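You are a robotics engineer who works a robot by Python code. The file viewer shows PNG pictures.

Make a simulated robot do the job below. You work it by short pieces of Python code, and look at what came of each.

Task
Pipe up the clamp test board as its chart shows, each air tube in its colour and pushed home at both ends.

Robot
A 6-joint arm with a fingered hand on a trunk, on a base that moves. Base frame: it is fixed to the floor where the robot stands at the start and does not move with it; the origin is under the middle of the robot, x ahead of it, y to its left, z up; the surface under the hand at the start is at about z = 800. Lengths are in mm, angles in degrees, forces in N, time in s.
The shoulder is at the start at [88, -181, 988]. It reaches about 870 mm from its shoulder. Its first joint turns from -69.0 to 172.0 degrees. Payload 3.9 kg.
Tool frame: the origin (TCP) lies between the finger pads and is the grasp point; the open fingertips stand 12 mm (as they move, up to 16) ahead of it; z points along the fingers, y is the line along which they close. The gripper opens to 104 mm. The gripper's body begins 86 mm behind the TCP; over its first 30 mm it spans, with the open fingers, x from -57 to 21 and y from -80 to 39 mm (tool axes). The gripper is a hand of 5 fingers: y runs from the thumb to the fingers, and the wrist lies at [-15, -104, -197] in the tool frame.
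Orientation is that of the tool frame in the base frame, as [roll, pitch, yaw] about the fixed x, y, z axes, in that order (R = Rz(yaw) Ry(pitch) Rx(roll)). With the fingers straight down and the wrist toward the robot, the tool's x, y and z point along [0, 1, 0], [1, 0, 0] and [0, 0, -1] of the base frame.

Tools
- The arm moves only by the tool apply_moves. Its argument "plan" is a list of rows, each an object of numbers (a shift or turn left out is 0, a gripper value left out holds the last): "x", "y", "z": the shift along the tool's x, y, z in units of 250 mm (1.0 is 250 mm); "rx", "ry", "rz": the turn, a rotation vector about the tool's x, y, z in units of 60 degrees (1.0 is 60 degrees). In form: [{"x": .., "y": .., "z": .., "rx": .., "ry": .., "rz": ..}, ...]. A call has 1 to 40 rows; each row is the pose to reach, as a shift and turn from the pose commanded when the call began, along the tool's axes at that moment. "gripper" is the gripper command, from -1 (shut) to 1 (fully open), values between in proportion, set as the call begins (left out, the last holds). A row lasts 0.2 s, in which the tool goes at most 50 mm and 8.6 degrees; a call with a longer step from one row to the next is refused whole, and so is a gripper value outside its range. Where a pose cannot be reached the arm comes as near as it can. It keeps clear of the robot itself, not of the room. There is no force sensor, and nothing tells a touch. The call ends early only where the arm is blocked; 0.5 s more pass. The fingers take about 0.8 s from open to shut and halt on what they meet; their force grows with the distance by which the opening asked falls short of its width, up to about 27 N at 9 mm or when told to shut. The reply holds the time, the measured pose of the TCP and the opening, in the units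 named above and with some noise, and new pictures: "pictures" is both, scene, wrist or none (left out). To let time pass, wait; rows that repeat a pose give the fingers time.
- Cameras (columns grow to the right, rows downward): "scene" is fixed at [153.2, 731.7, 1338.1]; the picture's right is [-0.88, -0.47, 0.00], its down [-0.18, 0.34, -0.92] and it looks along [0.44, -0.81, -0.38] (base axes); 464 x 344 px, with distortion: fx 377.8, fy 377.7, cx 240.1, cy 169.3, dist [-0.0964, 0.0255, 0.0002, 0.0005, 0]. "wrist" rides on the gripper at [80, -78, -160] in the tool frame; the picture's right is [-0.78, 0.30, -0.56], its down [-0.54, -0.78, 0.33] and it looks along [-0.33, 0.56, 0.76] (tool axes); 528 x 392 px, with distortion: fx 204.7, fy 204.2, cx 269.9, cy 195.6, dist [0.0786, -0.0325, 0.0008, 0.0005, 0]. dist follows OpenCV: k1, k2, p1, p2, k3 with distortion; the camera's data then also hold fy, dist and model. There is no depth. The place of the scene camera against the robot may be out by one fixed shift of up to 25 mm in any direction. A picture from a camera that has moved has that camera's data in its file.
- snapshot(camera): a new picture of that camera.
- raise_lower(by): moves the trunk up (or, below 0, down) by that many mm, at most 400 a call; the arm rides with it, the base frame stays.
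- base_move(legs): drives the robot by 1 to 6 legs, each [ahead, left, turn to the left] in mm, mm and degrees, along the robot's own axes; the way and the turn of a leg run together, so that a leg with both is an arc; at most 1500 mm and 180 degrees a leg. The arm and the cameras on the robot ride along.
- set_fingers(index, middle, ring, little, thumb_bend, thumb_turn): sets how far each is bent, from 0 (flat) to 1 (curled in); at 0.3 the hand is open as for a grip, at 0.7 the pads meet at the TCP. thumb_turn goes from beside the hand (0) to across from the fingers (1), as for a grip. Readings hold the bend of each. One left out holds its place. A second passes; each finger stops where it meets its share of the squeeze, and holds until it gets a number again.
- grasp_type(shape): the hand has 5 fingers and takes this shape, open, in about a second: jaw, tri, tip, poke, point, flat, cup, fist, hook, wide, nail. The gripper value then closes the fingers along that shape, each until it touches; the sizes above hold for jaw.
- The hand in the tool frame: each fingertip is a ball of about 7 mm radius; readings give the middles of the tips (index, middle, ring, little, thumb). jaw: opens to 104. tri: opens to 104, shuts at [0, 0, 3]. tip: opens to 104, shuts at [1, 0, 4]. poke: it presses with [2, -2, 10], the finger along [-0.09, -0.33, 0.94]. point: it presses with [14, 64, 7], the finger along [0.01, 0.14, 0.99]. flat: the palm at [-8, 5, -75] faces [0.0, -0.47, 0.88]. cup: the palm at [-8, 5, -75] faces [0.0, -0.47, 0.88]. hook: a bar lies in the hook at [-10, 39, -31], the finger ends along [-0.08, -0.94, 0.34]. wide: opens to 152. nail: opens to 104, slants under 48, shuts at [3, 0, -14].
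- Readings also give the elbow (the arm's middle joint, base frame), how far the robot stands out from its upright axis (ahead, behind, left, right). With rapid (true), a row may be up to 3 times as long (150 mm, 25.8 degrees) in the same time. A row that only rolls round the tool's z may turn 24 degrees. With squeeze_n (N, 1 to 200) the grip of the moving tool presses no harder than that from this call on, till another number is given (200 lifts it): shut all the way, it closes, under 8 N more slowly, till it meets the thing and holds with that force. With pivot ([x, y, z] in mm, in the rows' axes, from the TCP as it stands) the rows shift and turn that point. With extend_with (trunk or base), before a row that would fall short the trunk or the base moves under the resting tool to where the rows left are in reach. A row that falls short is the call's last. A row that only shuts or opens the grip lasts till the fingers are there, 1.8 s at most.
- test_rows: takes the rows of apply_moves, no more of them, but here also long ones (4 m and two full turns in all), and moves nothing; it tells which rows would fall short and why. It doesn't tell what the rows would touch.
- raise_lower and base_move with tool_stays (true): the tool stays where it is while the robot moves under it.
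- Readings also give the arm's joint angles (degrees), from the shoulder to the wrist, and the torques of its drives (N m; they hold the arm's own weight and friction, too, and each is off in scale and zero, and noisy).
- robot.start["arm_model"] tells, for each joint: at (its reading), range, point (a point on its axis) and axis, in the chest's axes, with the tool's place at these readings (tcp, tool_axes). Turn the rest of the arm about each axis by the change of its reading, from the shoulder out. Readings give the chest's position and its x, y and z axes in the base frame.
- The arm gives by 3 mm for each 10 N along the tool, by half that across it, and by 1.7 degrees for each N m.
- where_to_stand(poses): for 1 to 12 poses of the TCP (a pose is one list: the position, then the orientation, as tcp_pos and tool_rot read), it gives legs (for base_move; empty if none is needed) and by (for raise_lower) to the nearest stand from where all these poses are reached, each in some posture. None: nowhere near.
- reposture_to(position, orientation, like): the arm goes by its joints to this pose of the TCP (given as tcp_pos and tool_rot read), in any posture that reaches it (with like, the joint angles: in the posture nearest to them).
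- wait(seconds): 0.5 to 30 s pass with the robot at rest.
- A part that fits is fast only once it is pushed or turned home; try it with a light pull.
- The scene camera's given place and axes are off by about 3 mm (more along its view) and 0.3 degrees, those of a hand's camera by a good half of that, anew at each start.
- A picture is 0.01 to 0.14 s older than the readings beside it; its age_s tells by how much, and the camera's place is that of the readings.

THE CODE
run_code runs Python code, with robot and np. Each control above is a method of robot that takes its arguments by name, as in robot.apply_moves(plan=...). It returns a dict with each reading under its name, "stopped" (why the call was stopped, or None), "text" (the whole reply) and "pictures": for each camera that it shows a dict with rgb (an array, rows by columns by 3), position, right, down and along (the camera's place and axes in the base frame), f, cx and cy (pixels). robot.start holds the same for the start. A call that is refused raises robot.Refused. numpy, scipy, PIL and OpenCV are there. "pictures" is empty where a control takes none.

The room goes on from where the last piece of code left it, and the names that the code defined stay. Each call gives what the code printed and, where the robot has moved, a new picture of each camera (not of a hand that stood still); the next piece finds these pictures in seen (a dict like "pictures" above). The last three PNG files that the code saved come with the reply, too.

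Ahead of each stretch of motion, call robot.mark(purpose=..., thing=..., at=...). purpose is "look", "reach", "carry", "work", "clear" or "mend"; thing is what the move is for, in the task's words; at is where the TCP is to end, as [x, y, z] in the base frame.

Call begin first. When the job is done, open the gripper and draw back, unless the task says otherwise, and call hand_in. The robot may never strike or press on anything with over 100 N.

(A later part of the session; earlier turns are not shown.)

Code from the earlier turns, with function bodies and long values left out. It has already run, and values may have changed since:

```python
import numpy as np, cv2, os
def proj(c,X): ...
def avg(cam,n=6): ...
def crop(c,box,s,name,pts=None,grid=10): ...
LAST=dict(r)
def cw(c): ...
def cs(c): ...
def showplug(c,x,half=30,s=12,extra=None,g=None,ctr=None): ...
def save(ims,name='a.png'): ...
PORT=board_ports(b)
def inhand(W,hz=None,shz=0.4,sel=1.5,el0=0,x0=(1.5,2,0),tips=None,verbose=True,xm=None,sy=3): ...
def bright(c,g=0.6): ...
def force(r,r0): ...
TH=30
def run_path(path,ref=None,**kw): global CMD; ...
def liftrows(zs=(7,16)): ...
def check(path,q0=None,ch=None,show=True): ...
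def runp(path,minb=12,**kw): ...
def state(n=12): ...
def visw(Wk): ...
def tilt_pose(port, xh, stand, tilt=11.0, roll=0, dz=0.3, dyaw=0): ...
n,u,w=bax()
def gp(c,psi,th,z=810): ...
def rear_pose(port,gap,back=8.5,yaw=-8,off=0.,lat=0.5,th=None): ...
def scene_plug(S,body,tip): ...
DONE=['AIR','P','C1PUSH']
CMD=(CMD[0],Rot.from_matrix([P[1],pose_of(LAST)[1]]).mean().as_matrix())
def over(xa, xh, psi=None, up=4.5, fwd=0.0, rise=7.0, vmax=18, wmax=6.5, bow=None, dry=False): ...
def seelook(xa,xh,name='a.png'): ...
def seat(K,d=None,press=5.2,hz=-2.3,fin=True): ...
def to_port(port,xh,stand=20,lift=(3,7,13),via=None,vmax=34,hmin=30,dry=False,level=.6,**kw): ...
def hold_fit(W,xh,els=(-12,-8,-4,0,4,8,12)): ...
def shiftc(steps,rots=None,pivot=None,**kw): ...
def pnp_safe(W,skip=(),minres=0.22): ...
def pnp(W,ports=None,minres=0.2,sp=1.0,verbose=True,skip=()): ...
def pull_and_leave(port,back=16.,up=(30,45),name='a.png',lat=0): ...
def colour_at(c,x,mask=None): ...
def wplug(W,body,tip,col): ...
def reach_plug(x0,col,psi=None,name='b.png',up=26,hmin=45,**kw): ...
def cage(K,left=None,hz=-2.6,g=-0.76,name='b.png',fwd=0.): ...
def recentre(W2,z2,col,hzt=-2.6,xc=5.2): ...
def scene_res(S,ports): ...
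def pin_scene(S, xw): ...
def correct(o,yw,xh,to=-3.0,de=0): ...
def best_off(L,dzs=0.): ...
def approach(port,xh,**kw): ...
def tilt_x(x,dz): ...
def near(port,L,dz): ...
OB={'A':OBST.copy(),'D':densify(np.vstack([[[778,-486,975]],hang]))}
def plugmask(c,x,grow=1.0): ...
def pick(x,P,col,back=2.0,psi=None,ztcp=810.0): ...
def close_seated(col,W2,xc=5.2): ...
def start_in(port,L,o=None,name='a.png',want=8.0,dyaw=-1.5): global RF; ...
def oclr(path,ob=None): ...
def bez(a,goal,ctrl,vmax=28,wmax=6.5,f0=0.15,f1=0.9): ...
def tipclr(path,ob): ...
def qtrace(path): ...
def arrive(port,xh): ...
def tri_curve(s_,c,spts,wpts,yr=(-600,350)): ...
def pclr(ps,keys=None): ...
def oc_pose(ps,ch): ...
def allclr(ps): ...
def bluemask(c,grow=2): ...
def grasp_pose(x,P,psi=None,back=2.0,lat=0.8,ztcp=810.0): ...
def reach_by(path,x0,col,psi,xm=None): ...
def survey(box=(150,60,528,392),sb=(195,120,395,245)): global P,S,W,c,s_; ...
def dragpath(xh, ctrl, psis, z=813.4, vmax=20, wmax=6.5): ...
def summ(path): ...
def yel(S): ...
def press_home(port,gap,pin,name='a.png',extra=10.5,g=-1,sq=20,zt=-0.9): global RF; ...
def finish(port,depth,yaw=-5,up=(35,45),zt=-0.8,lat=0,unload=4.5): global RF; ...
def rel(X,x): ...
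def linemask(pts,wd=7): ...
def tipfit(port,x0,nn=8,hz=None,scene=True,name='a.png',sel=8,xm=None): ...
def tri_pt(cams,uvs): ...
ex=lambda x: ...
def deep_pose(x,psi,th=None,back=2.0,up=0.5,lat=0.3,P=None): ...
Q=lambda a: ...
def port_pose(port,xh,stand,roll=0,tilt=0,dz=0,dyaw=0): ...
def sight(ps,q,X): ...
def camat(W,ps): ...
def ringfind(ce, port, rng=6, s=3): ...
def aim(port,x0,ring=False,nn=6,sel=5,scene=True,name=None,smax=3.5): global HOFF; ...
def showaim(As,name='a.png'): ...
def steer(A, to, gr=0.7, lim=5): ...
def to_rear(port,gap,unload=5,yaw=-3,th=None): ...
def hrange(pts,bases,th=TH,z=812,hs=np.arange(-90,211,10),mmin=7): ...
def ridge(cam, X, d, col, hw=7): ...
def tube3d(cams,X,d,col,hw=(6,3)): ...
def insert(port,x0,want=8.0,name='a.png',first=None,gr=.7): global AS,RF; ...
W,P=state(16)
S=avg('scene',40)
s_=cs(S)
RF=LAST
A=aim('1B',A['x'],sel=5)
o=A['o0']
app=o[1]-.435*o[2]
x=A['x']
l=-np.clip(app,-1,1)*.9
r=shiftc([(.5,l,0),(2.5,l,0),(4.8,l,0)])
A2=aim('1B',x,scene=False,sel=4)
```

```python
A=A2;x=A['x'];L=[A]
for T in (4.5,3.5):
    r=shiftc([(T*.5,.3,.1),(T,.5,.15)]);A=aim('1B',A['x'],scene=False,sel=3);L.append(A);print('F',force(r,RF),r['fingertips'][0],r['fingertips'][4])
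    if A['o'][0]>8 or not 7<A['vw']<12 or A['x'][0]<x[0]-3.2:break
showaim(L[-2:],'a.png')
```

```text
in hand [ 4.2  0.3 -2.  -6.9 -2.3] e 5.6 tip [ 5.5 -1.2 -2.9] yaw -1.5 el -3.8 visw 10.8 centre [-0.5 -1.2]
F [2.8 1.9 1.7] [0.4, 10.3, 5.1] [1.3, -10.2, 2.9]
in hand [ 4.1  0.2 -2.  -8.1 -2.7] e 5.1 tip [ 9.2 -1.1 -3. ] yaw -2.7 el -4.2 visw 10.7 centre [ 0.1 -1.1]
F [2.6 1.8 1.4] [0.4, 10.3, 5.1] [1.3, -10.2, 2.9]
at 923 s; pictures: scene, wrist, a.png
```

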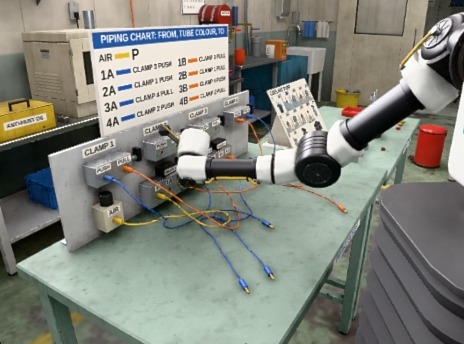

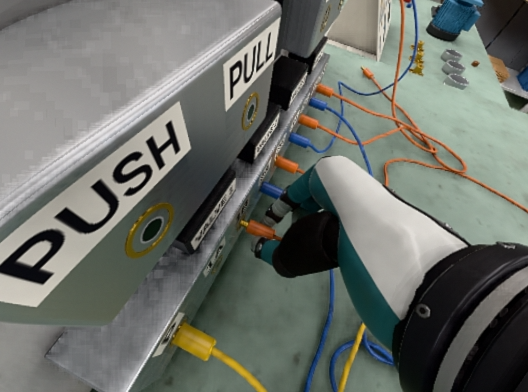

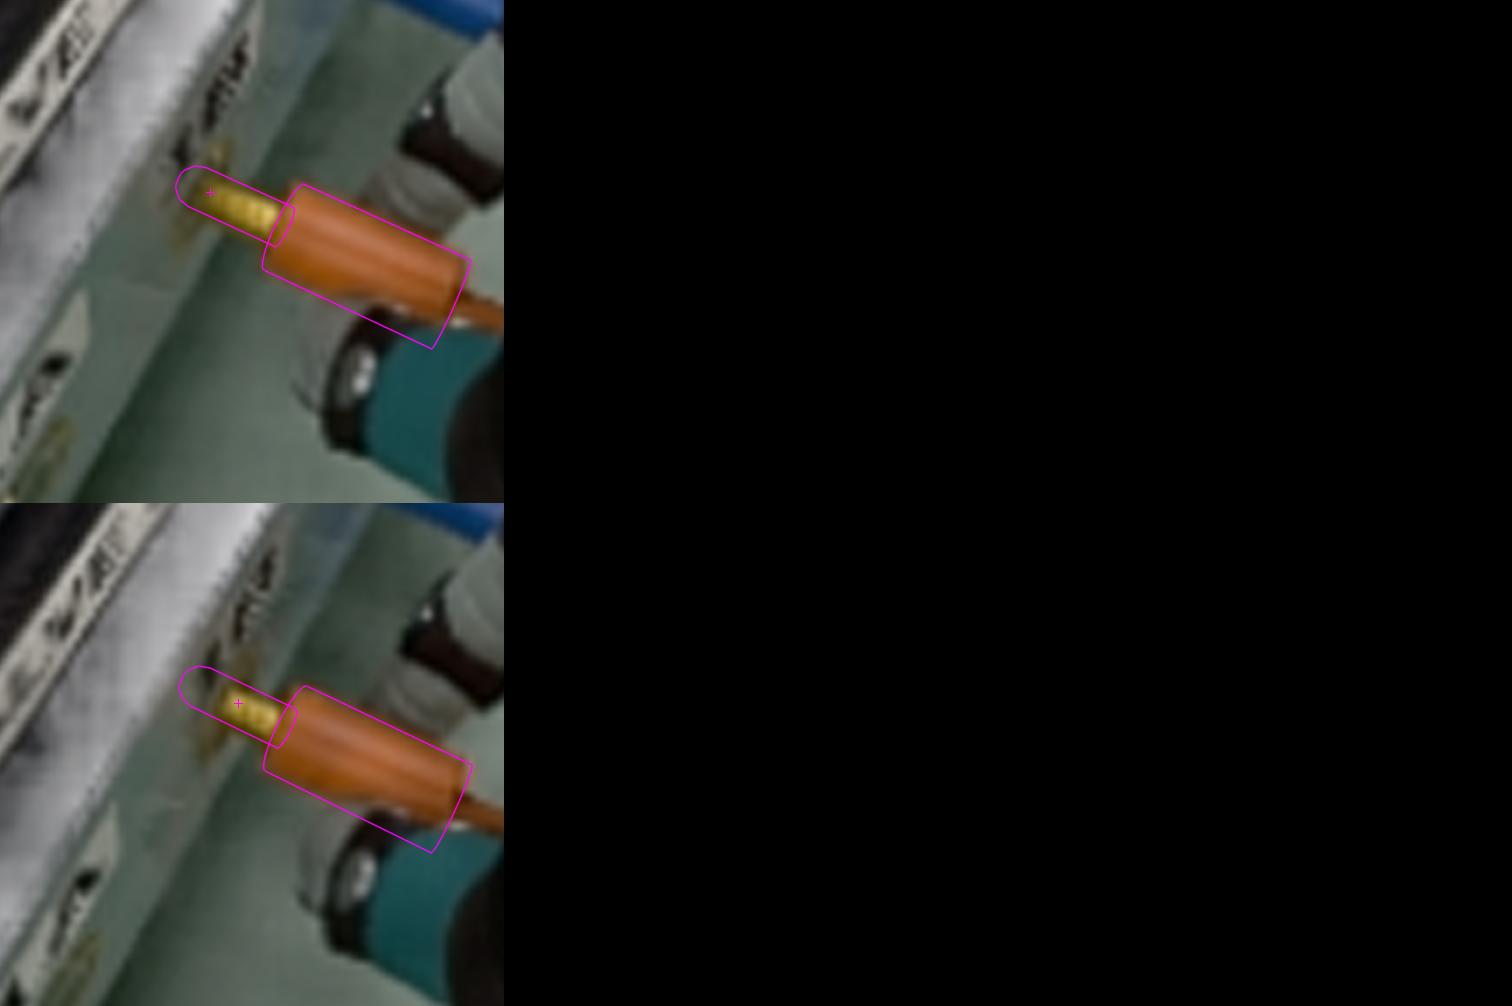

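```python
I=finish('1B',9.2,unload=0.8,zt=-1.6);print(I,DONE)
```

```text
rows 5 ikerr 0.0 margin 35 sv 67 dq 4 board 12 table 60 q end [ 34.  22.   0.  48. -27. -80. 129.]
gap 7.0 left 0.1 yaw 0.9 pinch [-39.1   0.8   1. ]
[0.6, 7.2, 5.3] [0.2, -9.3, 3.5]
F [21.9  1.4 -3.1] [0.9, 4.5, 5.2] [-1.0, -6.8, 4.6]
gap 1.1 left 0.9 yaw -0.4 pinch [-30.4  -1.4  -0.1]
pull F [-4.1  2.  -1.3] [2.2, 5.6, 4.8] [-1.0, -6.8, 4.6]
gap 0.5 left 0.5 yaw -1.8 pinch [-34.3  -0.6   0.3]
pnp [-0.3 -1.   0.1] {'1A': [0.1, -0.3], 'C2PUSH': [-0.2, 0.1], 'C2PULL': [0.2, -0.2], 'C3PUSH': [-0.1, -0.1], 'C3PULL': [0.2, 0.4]}
front (in,left,up) [-0.2  0.  -0. ] yaw -0.2 el 0.4 e 6.1 | centre in level frame [ 61.9   6.7 -47.3]
measured - commanded [-0.3  0.7  0.5]
{'x': array([787.4, -86.3, 855.1,  -2.8,   0.4]), 'gap': np.float64(0.2102136148214869), 'lvl': array([ 61.9,   6.7, -47.3]), 'pose': (array([725. , -85.1, 902.2]), array([[ 0.9, -0.1,  0.5],
       [-0.1, -1. , -0.1],
       [ 0.5, -0. , -0.9]])), 'c': {'position': array([ 729.7,   -7.9, 1081.4]), 'right': array([-1. , -0.2,  0.1]), 'down': array([-0.2,  0.8, -0.5]), 'along': array([-0. , -0.5, -0.8]), 'f': 204.7, 'cx': 269.9, 'cy': 195.6, 'fy': 204.2, 'dist': array([ 0.1, -0. ,  0. ,  0. ,  0. ]), 'model': 'radial', 'age_s': 0.023, 'rgb': array([[[142, 140, 137],
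        [141, 140, 137],
        [142, 141, 138],
        ...,
        [ 79,  76,  73],
        [ 77,  79,  76],
        [ 80,  82,  79]],

       [[142, 141, 137],
        [142, 141, 138],
        [142, 141, 138],
        ...,
        [ 83,  74,  71],
        [ 79,  77,  74],
        [ 82,  83,  78]],

       [[142, 141, 138],
        [143, 142, 139],
        [143, 142, 139],
        ...,
        [ 67,  58,  54],
        [ 78,  74,  69],
        [ 80,  77,  70]],

       ...,

       [[139, 140, 135],
        [134, 134, 130],
        [130, 130, 126],
        ...,
        [ 28,  26,  27],
        [ 28,  26,  27],
        [ 28,  26,  27]],

       [[141, 142, 137],
        [136, 136, 132],
        [131, 132, 127],
        ...,
        [ 27,  26,  27],
        [ 28,  26,  28],
        [ 29,  27,  29]],

       [[142, 142, 137],
        [138, 138, 134],
        [135, 135, 131],
        ...,
        [ 29,  27,  29],
        [ 29,  27,  29],
        [ 30,  27,  29]]], shape=(392, 528, 3), dtype=uint8)}} ['AIR', 'P', 'C1PUSH', '3A', 'C4PULL', '3B', 'C4PUSH', '4B', '2B', '2A', '4A', 'C1PULL', '1B']
at 931 s; pictures: scene, wrist, a.png, b.png
```

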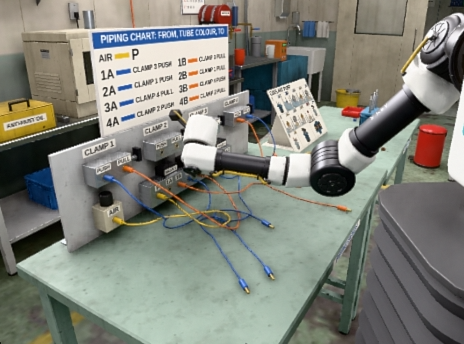

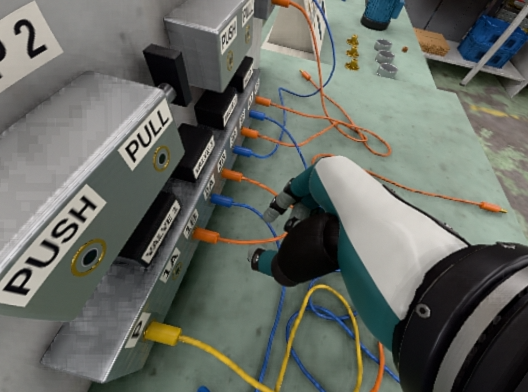

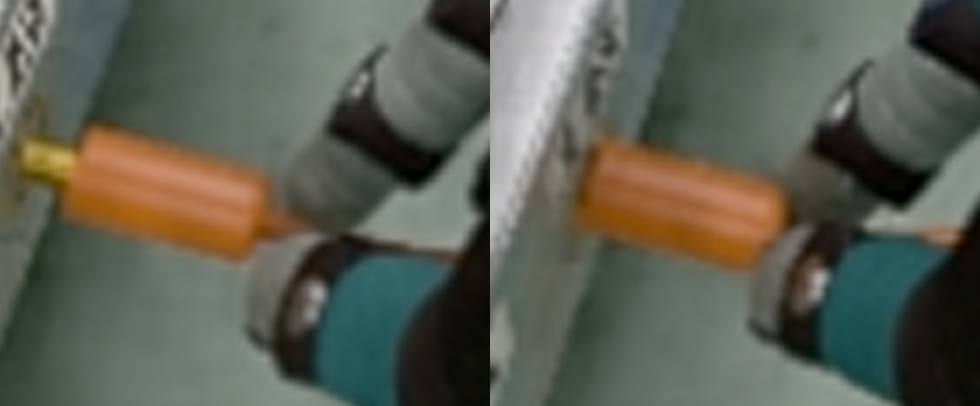

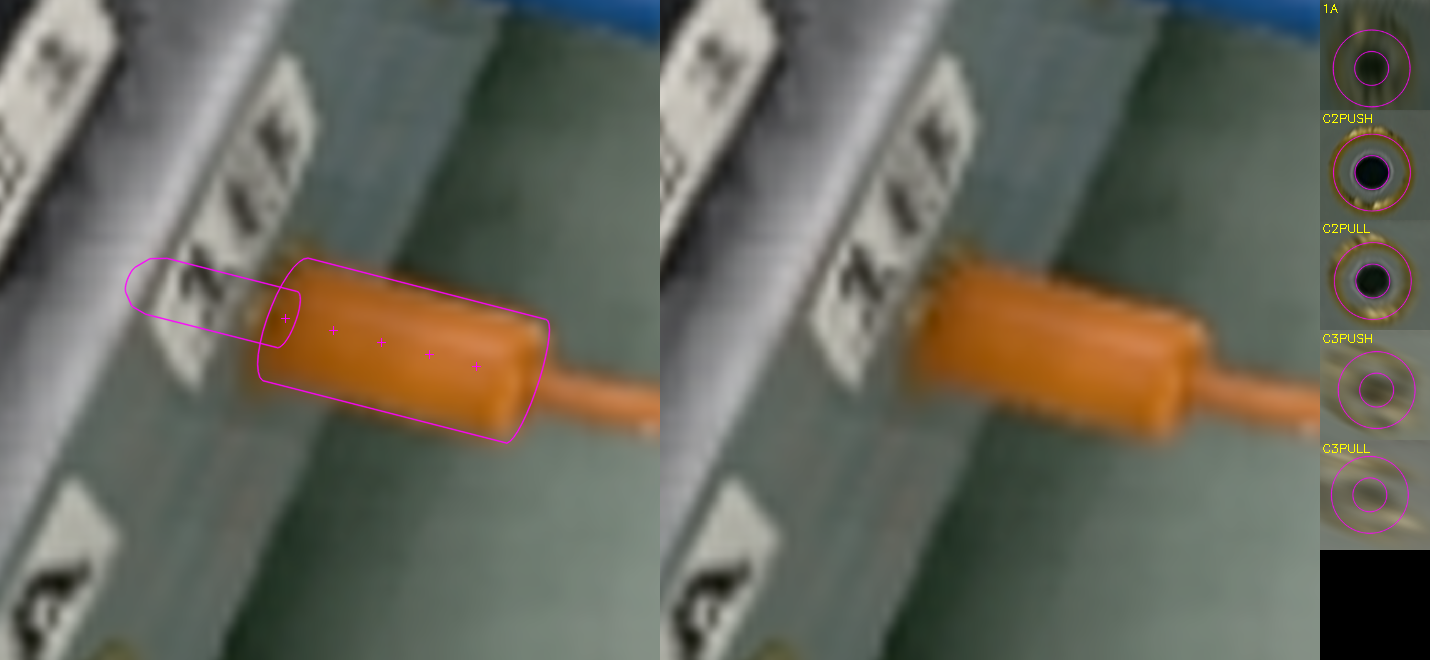

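```python
survey(box=(150,20,528,392),sb=(140,140,370,310))
print({k:(v.shape,v[0].round(0),v[-1].round(0)) for k,v in OB.items()}); print(OB['E'][::6].round(0))
```

```text
[724.5 -84.4 901.8] [25.1, 165.1, 30.1]
{'A': ((31, 3), array([812., 175., 975.]), array([747.,  27., 817.])), 'D': ((28, 3), array([ 778., -486.,  975.]), array([ 660., -460.,  846.])), 'F': ((75, 3), array([ 785., -423.,  975.]), array([ 792., -266.,  855.])), 'G': ((32, 3), array([ 788., -356.,  855.]), array([ 548., -385.,  819.])), 'Y': ((63, 3), array([804.,   4., 855.]), array([811., 163., 855.])), 'E': ((66, 3), array([ 796., -177.,  855.]), array([809., 111., 975.])), 'A2': ((17, 3), array([ 798., -135.,  855.]), array([680., -75., 815.])), 'C': ((36, 3), array([ 790., -314.,  855.]), array([585., -75., 806.])), 'AIRbox': ((78, 3), array([810., 138., 830.]), array([836., 148., 920.]))}
[[ 796. -177.  855.]
 [ 737. -179.  849.]
 [ 681. -177.  830.]
 [ 629. -158.  810.]
 [ 596. -112.  803.]
 [ 582.  -55.  812.]
 [ 609.   -9.  838.]
 [ 643.   28.  870.]
 [ 677.   62.  905.]
 [ 713.   93.  942.]
 [ 760.  110.  971.]]
at 931 s; pictures: a.png, b.png, c.png
```

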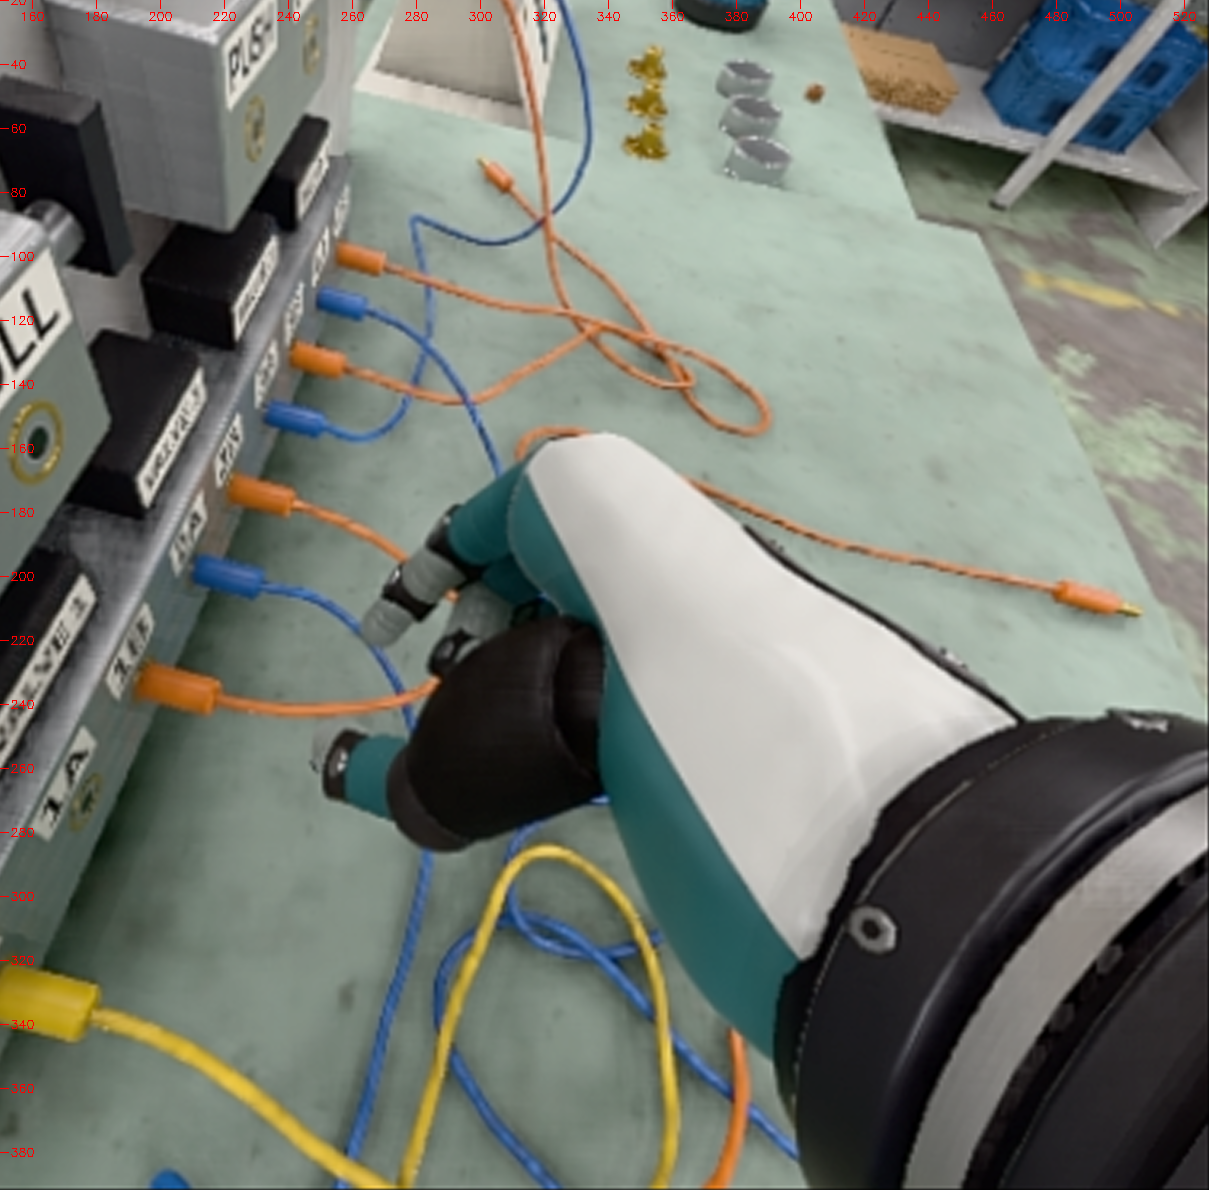

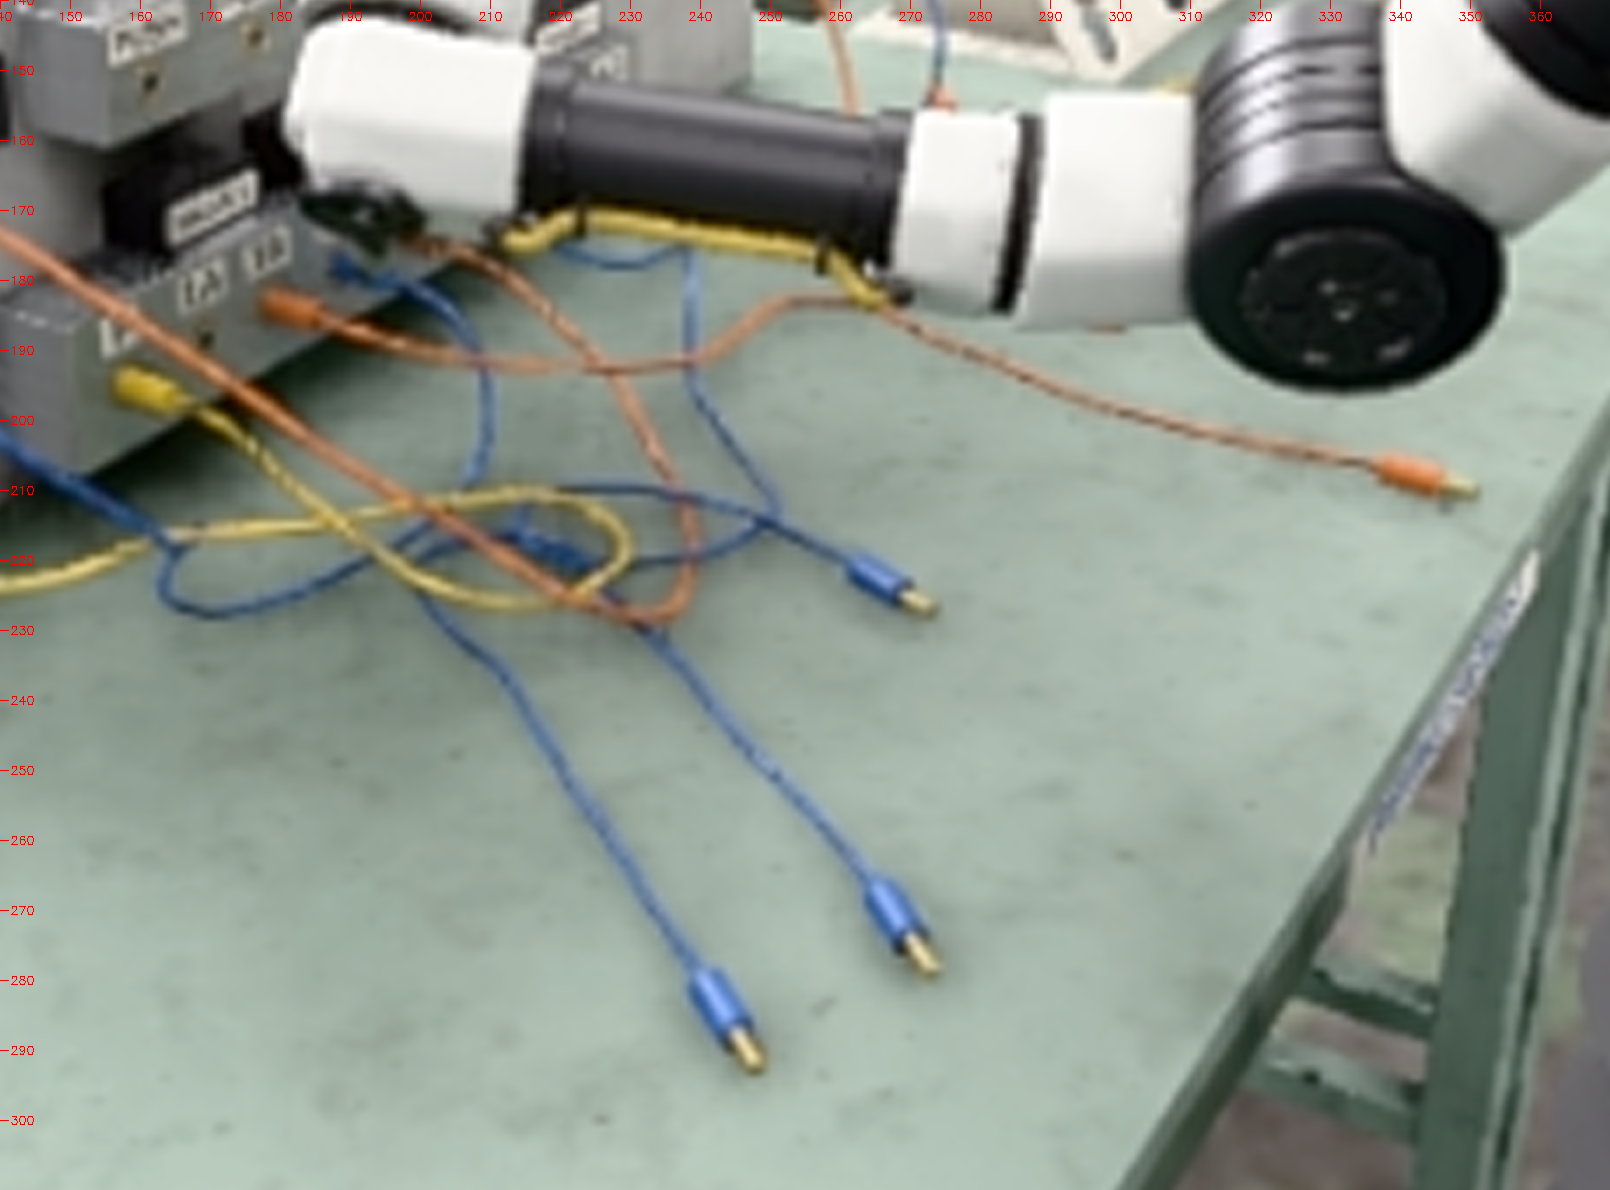

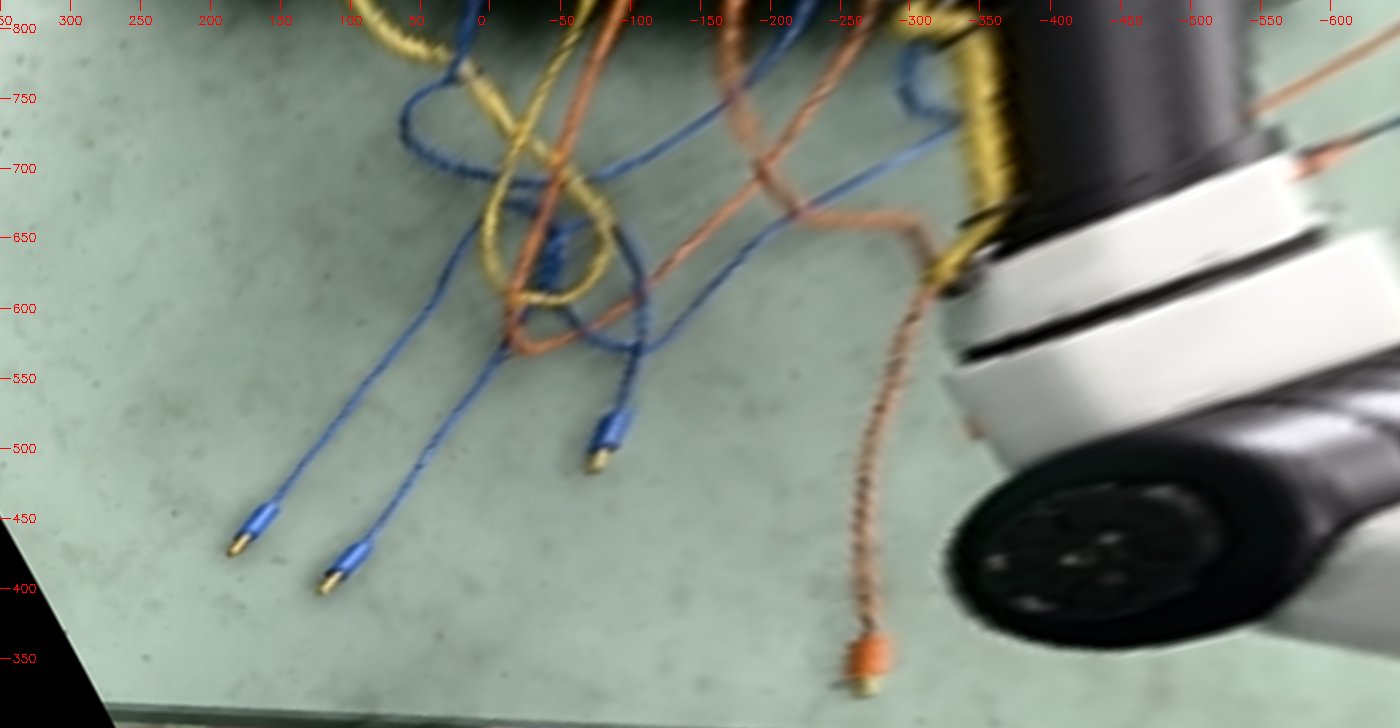

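```python
xB1=scene_plug(s_,(243,283),(248,292));xB2=scene_plug(s_,(268,270),(273.5,278));xH2=wplug(W,(490,207),(506,211),'o');xG1=wplug(W,(305,75),(300,70),'o')
THING='blue tube for 1A, first plug'
goal=gp(xB1,xB1[3],TH,836)
for c1,c2,f0,f1 in [((600,-80,935),(450,60,900),.05,.92),((580,-60,930),(450,120,895),.1,.92),((600,-40,940),(460,150,900),.15,.92)]:
    path=bez(CMD,goal,[c1,c2],32,7.5,f0,f1);check(path);print(oclr(path).round(0))
```

```text
plug [444.  171.2 140.3] sd [0.3 0.3 0.7] e 6.0
plug [417.3 105.9 138.2] sd [0.4 0.4 0.8] e 5.7
plug [ 347.6 -263.3  175.6] sd [0.3 0.1 0.6] e 7.0 colour o 
plug [ 699.5 -575.4  -50. ] sd [0.4 0.6 1.4] e 5.2 colour o 
rows 23 ikerr 36.8 margin 13 sv 2 dq 97 board 80 table 40 q end [-10.  29.   0. 117.  58. -68.  -0.]
[ 54.  68.  79.  72.  67.  67.  69.  72.  69.  68.  69.  80.  89.  99.  97. 103. 104. 109. 117. 121. 131. 142. 148.]
rows 24 ikerr 0.0 margin 16 sv 8 dq 18 board 80 table 40 q end [-10.  29.   0. 117.  58. -68.  -0.]
[ 54.  67.  72.  62.  58.  57.  60.  64.  61.  61.  63.  68.  75.  81.  89.  95. 100. 104. 109. 117. 122. 133. 144. 148.]
rows 24 ikerr 0.0 margin 14 sv 38 dq 13 board 79 table 40 q end [-10.  29.   0. 117.  58. -68.  -0.]
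[ 56.  72.  65.  55.  51.  52.  58.  58.  57.  58.  62.  68.  75.  81.  90.  95. 100. 104. 109. 116. 122. 133. 144. 148.]
at 931 s; pictures: none, as the robot has not moved
```

```python
x,W,P=reach_by(path,xB1,'b',xB1[3])
crop(bright(cw(W),.8),(150,120,528,392),3.5,'a.png',None,20)
```

```text
rows 24 ikerr 0.0 margin 14 sv 38 dq 13 board 79 table 40 q end [-10.  29.   0. 117.  58. -68.  -0.]
t 937.1 tcp [447.5, 172.6, 838.6] rot [179.5, -28.1, 140.5] open 24.9 stopped None
  q [-9.6, 28.3, 0.0, 117.2, 57.6, -68.1, -0.3] base [25.1, 165.1, 30.1] trunk [-384.0, 73.0]
  bend [0.6, 0.93, 0.95, 0.96, 0.6, 1.0] tips [[-0.1, 20.6, 4.0], [-8.2, -3.8, -47.8], [-25.3, -7.3, -55.0], [-35.6, -7.6, -62.4], [0.4, -20.1, 2.6]]
plug [445.1 170.5 806.3 139.4  -0. ] e 5.3
measured - commanded [1.7 3.  1.9]
at 937 s; pictures: scene, wrist, b.png, a.png
```

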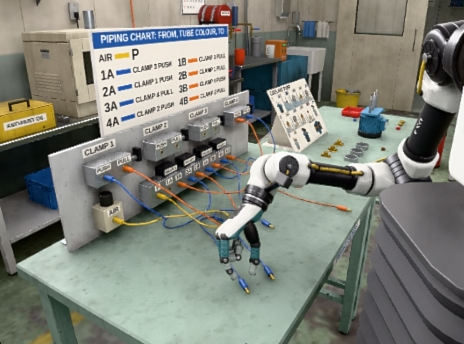

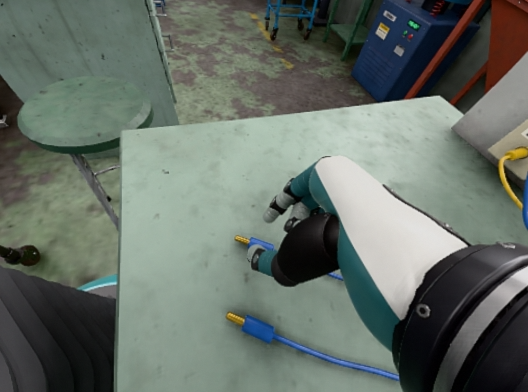

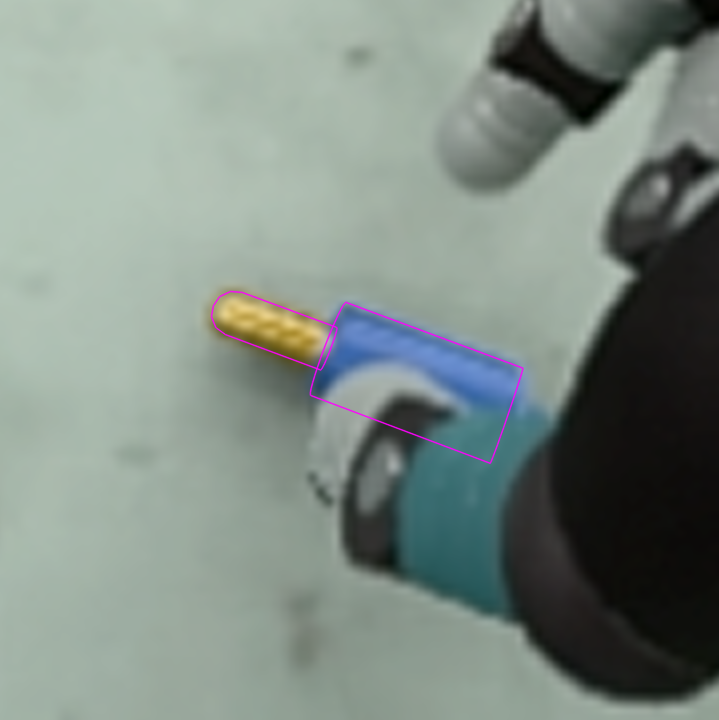

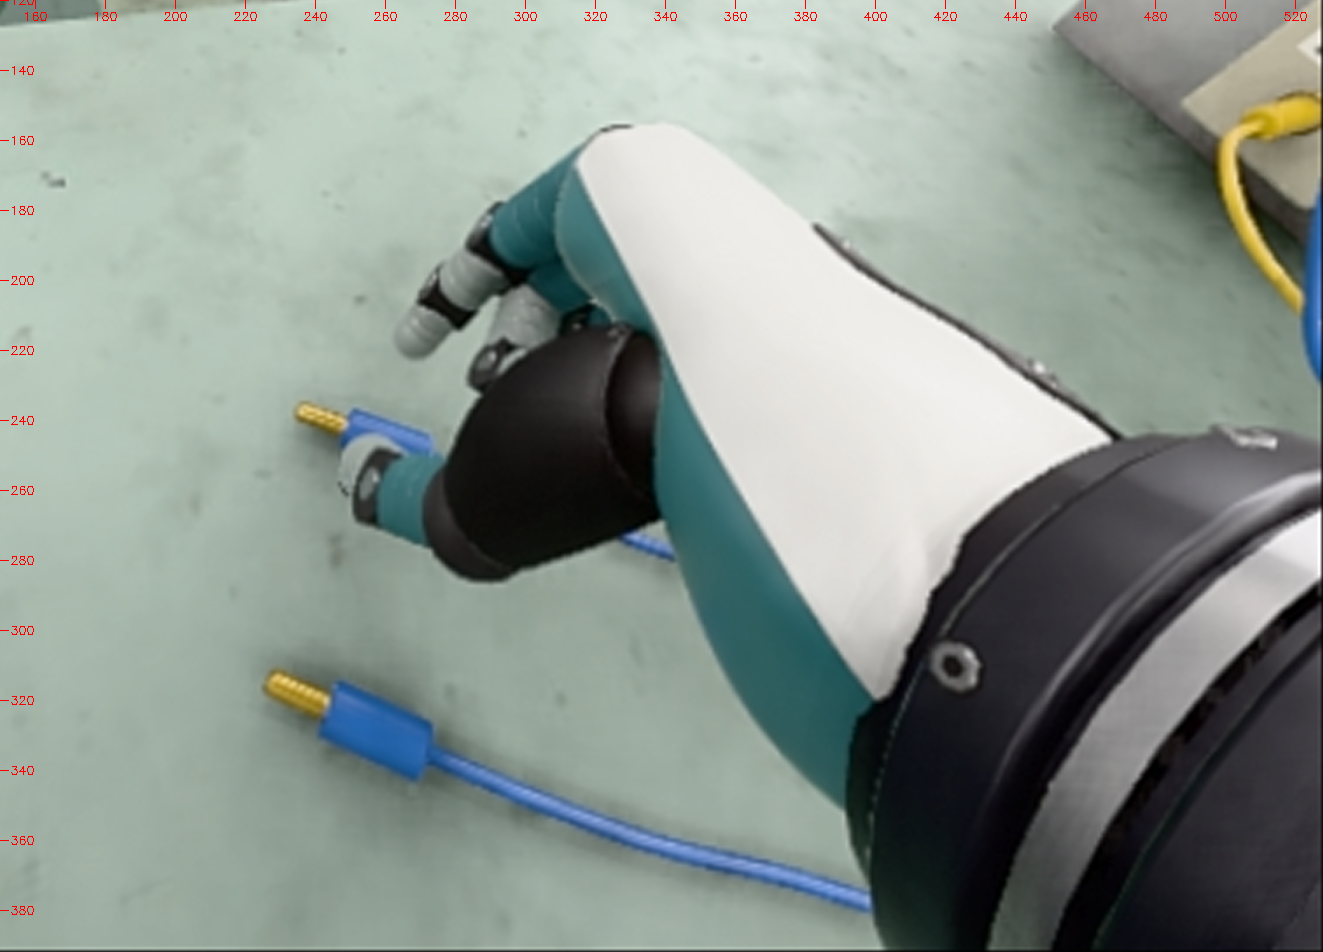

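```python
xa=wplug(W,(257,328),(227,315),'b')
xh,W,P=pick(x,P,'b',back=3.0)
robot.mark(purpose='carry',thing=THING+', onto a rest for a deeper grip',at=[round(xa[0]),round(xa[1]),829])
r=over(xa,xh,psi=xa[3]+19,rise=2.5,vmax=14)
K=seelook(xa,xh)
```

```text
plug [417.8 105.4 137.5] sd [0.  0.  0.2] e 7.3 colour b 
in hand [ 6.6  3.4 -5.5 -0.1 -0.3] tip [35.5  3.4 -5.6] e 6.7
visw 6.7 z 811.4 811.7517274787184 [0.7, 8.7, 3.9] [2.3, -13.3, 3.3]
rows 11 ikerr 0.0 margin 29 sv 71 dq 4 board 266 table 16 q end [-13.  44.   0. 112.  81. -67. -19.]
t 942.9 tcp [426.7, 104.3, 827.5] rot [179.6, -27.7, 156.7] open 3.6 stopped None
  q [-14.0, 44.5, 0.0, 113.3, 80.4, -65.8, -18.7] base [25.1, 165.1, 30.1] trunk [-384.0, 73.0]
  bend [0.67, 0.99, 1.0, 1.0, 0.68, 1.0] tips [[1.2, 8.9, 4.4], [-8.0, -2.4, -56.4], [-25.1, -6.0, -63.5], [-35.7, -6.5, -67.6], [1.6, -13.4, 5.1]]
visw 7.3 anvil [417.2 106.1 137.6] sd [0.6 0.5] held [418.8 105.4 822.8] 156.5 | ahead -1.6 left -0.5 z 827.5 828.3129025163181 829.0420237500335
at 943 s; pictures: scene, wrist, c.png, a.png
```

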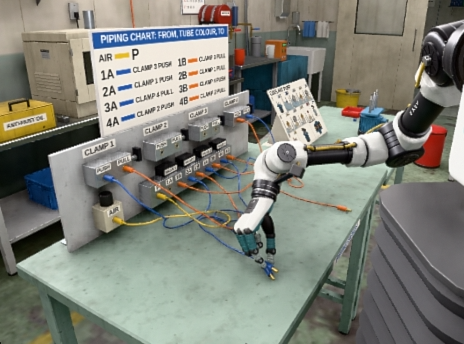

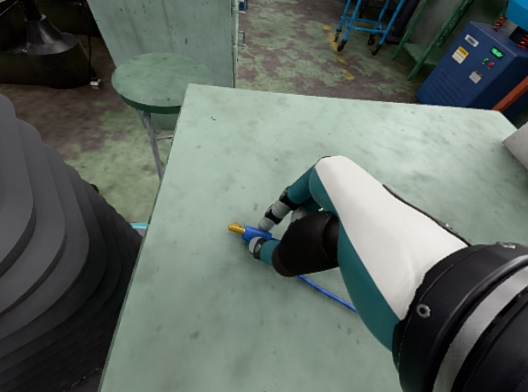

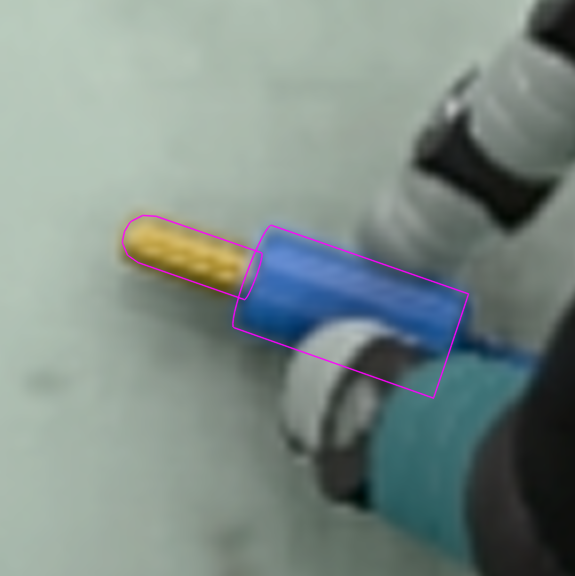

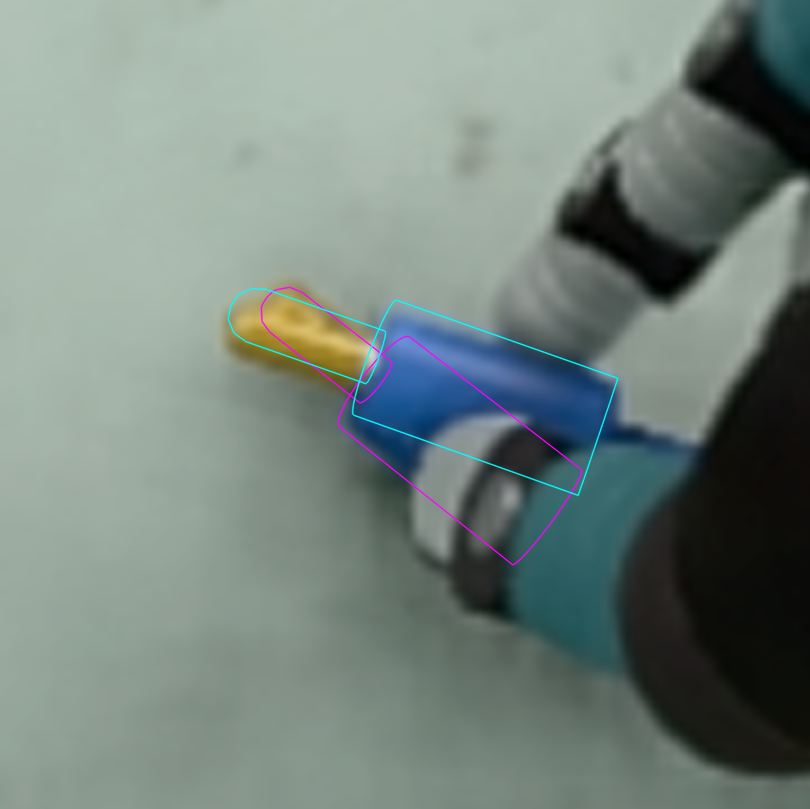

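```python
z2,W2=cage(K,left=0.2,hz=-2.3,fwd=0.8)
```

```text
contact z 825.7 (expected 824.5) -> hz -1.5 [0.2, 13.6, 4.8] [0.2, -15.0, 2.5] visw 12.4
at 946 s; pictures: scene, wrist, b.png
```

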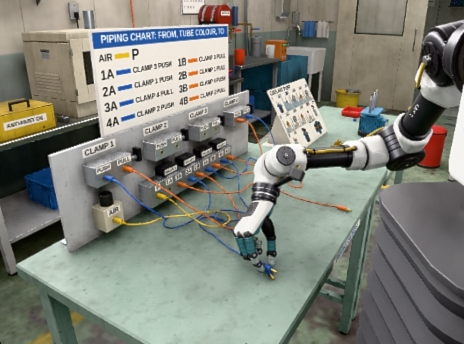

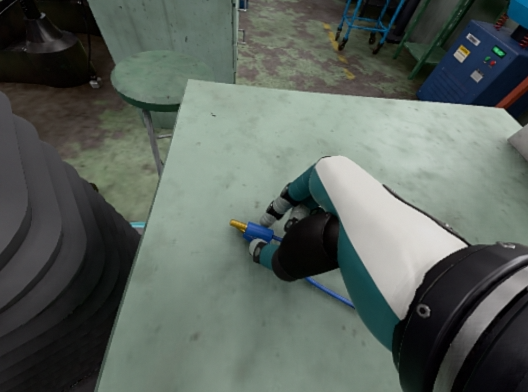

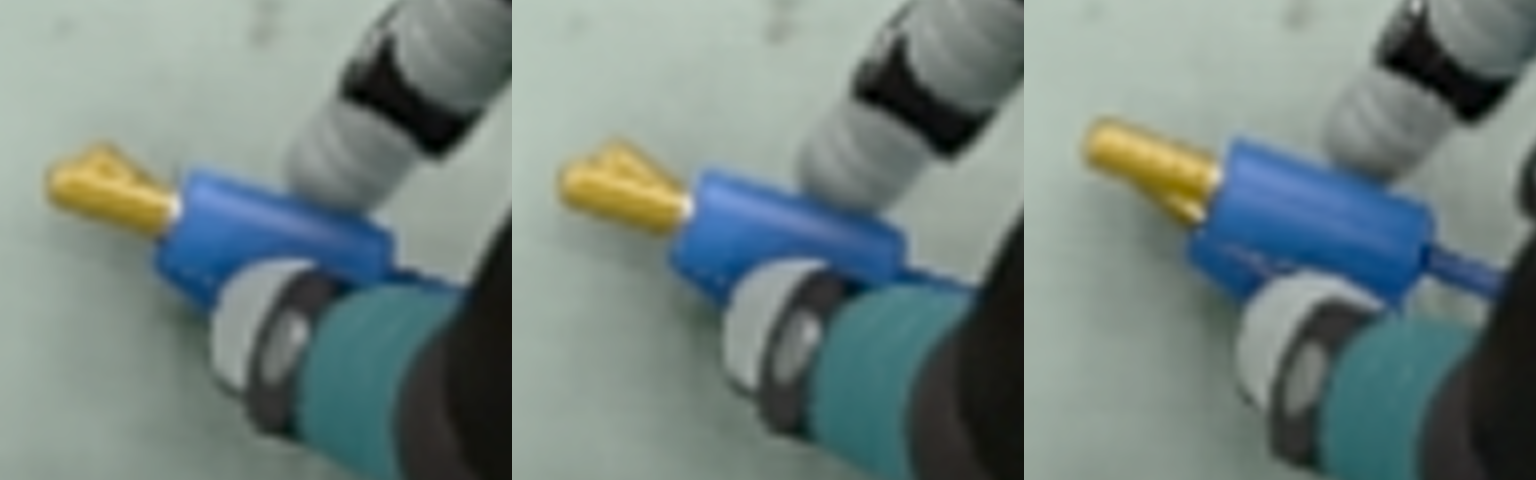

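```python
r=shiftc([(0,0,1.0)])
xh=close_seated('b',W2);print(xh)
```

```text
in hand [ 5.2  3.5 -1.6 -3.1  0.4] tip [34.   1.9 -1.4] e 8.4
hz -1.7 [1.1, 10.0, 4.4] [0.8, -11.9, 2.9] visw 8.9
[ 5.2  2.4 -1.6 -3.1  0.4]
at 947 s; pictures: scene, wrist, b.png
```

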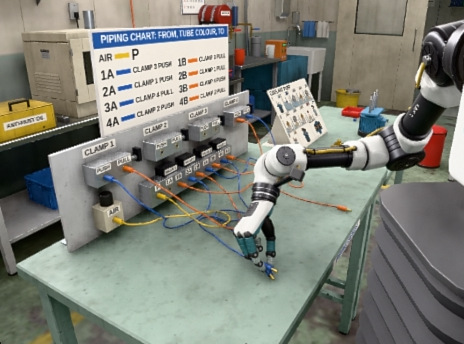

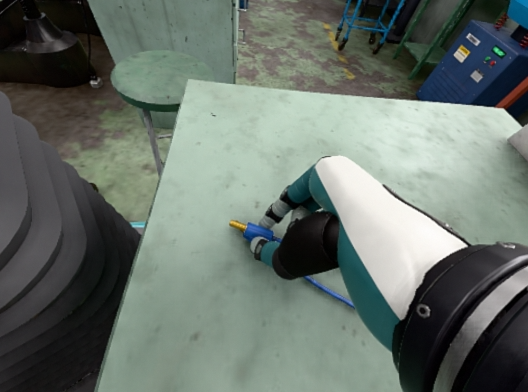

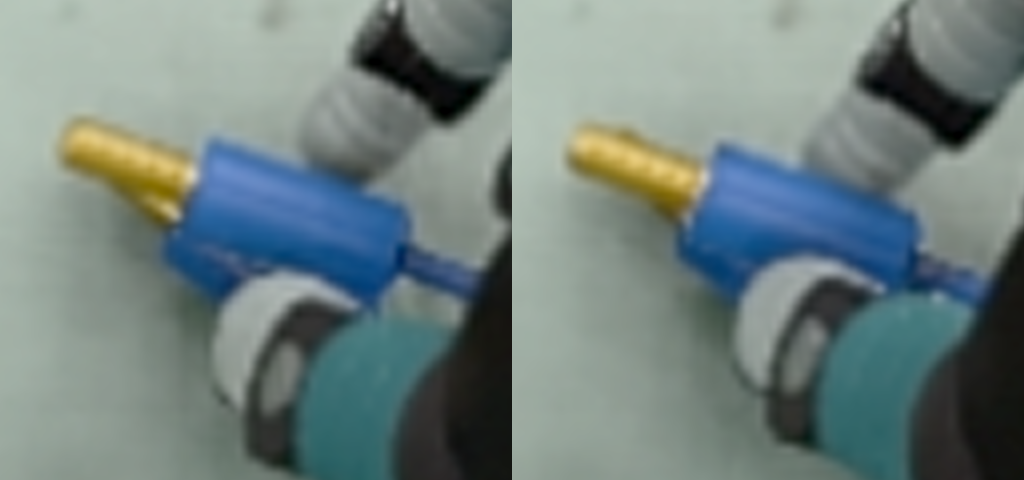

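```python
xh[2]=-2.2;xg=xh.copy();xg[3]*=.5
OB['H']=np.array([PORT['1B']-k*n+[0,0,-(max(0,k-40)/80)**2*25] for k in range(0,121,8)]);OBST=np.vstack(list(OB.values()))
goal=tilt_pose('1A',xg,20,tilt=0,dz=0)
pre=liftrows((2.5,7,14));res=[]
for c0 in [(430,130,890),(440,150,890)]:
  for c1 in [(520,60,915),(540,90,920),(500,20,915)]:
    for c2 in [(640,-70,900),(620,-90,905)]:
      for f0,f1 in ((.03,.6),(.03,.7),(.03,.8)):
        path=pre+bez(pre[-1],goal,[c0,c1,c2],26,7.5,f0,f1);o,q=check(path,show=False)
        if o[:,1].min()>5:res.append((o[:,2].min(),o[:,3].max(),oclr(path).min(),min(tipclr(path,OBST)),len(path),c0,c1,c2,f0,f1))
for r_ in sorted(res,key=lambda t:-min(t[0],t[2]+20))[:12]:print(np.round(r_[:5]),r_[5:])
print(allclr(tilt_pose('1A',xg,-10,tilt=0,dz=0)),allclr(rear_pose('1A',0,yaw=-5)))
```

```text
[51. 11.  8. 32. 32.] ((440, 150, 890), (540, 90, 920), (640, -70, 900), 0.03, 0.6)
[44. 12.  8. 25. 29.] ((440, 150, 890), (540, 90, 920), (640, -70, 900), 0.03, 0.8)
[44. 13.  8. 34. 32.] ((430, 130, 890), (540, 90, 920), (640, -70, 900), 0.03, 0.6)
[43. 13.  8. 36. 32.] ((440, 150, 890), (520, 60, 915), (640, -70, 900), 0.03, 0.6)
[35. 14.  8. 26. 29.] ((430, 130, 890), (540, 90, 920), (640, -70, 900), 0.03, 0.8)
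[30. 15.  8. 30. 29.] ((440, 150, 890), (520, 60, 915), (640, -70, 900), 0.03, 0.8)
[33. 15.  8. 37. 32.] ((430, 130, 890), (520, 60, 915), (640, -70, 900), 0.03, 0.6)
[48. 12.  8. 27. 31.] ((440, 150, 890), (540, 90, 920), (640, -70, 900), 0.03, 0.7)
[40. 13.  8. 29. 31.] ((430, 130, 890), (540, 90, 920), (640, -70, 900), 0.03, 0.7)
[37. 13.  8. 32. 31.] ((440, 150, 890), (520, 60, 915), (640, -70, 900), 0.03, 0.7)
[43. 12.  8. 34. 31.] ((440, 150, 890), (540, 90, 920), (620, -90, 905), 0.03, 0.7)
[34. 14.  8. 34. 31.] ((430, 130, 890), (540, 90, 920), (620, -90, 905), 0.03, 0.7)
([39.0, 19.0, 0.0, 41.0, -31.0, -74.0, 126.0], 'mg 39 sv 59 board 13 table 46', {0: (11, [776.0, -86.0, 855.0]), 2: (7, [776.0, -86.0, 855.0]), 6: (18, [736.0, -84.0, 853.0]), 9: (18, [774.0, 6.0, 855.0]), 19: (6, [706.0, 89.0, 936.0])}) ([40.0, 17.0, 0.0, 40.0, -32.0, -78.0, 132.0], 'mg 37 sv 57 board 24 table 47', {0: (14, [768.0, -85.0, 855.0]), 2: (10, [760.0, -85.0, 855.0]), 9: (19, [765.0, 7.0, 854.0]), 19: (10, [713.0, 93.0, 942.0])})
at 947 s; pictures: none, as the robot has not moved
```

```python
path=pre+bez(pre[-1],goal,[(440,150,890),(540,90,920),(640,-70,900)],26,7.5,.03,.66)
k=next(i for i,(p,R) in enumerate(path) if p[0]>600);print(k,len(path),path[k][0])
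robot.mark(purpose='carry',thing=THING+' to port 1A',at=goal[0].round(0).tolist())
r=run_path(path[:3]);r=runp(path[3:k+1],minb=8,gripper=-1,squeeze_n=9)
W,P=state(8);x2,ct,m=inhand(W,hz=xh[2],x0=(xh[0],xh[1],xh[3]),sel=8);print('visw',visw(W)[3]);s_=cs(avg('scene',20))
save([showplug(bright(ct,.8),x2,36,8),crop(bright(s_,.85),(150,150,310,300),6,None,None,20)],'c.png')
```

```text
23 32 [602.   11.8 896.6]
rows 21 ikerr 0.0 margin 17 sv 49 dq 11 board 187 table 51 q end [  6.  11.   0. 102. -32. -95. 112.]
t 953.3 tcp [602.1, 11.3, 897.4] rot [-179.9, -28.1, 10.9] open 6.9 stopped None
  q [5.4, 11.6, 0.0, 103.5, -32.4, -95.4, 112.1] base [25.1, 165.1, 30.1] trunk [-384.0, 73.0]
  bend [0.67, 1.0, 1.0, 1.0, 0.66, 1.0] tips [[1.2, 8.9, 4.0], [-8.3, -2.1, -58.1], [-25.1, -4.7, -66.0], [-37.0, -6.1, -70.7], [0.8, -11.9, 2.9]]
in hand [ 5.5  3.2 -2.2 -0.9  3.8] tip [34.4  2.7 -0.3] e 9.5
visw 8.599999999999511
at 953 s; pictures: scene, wrist, c.png
```

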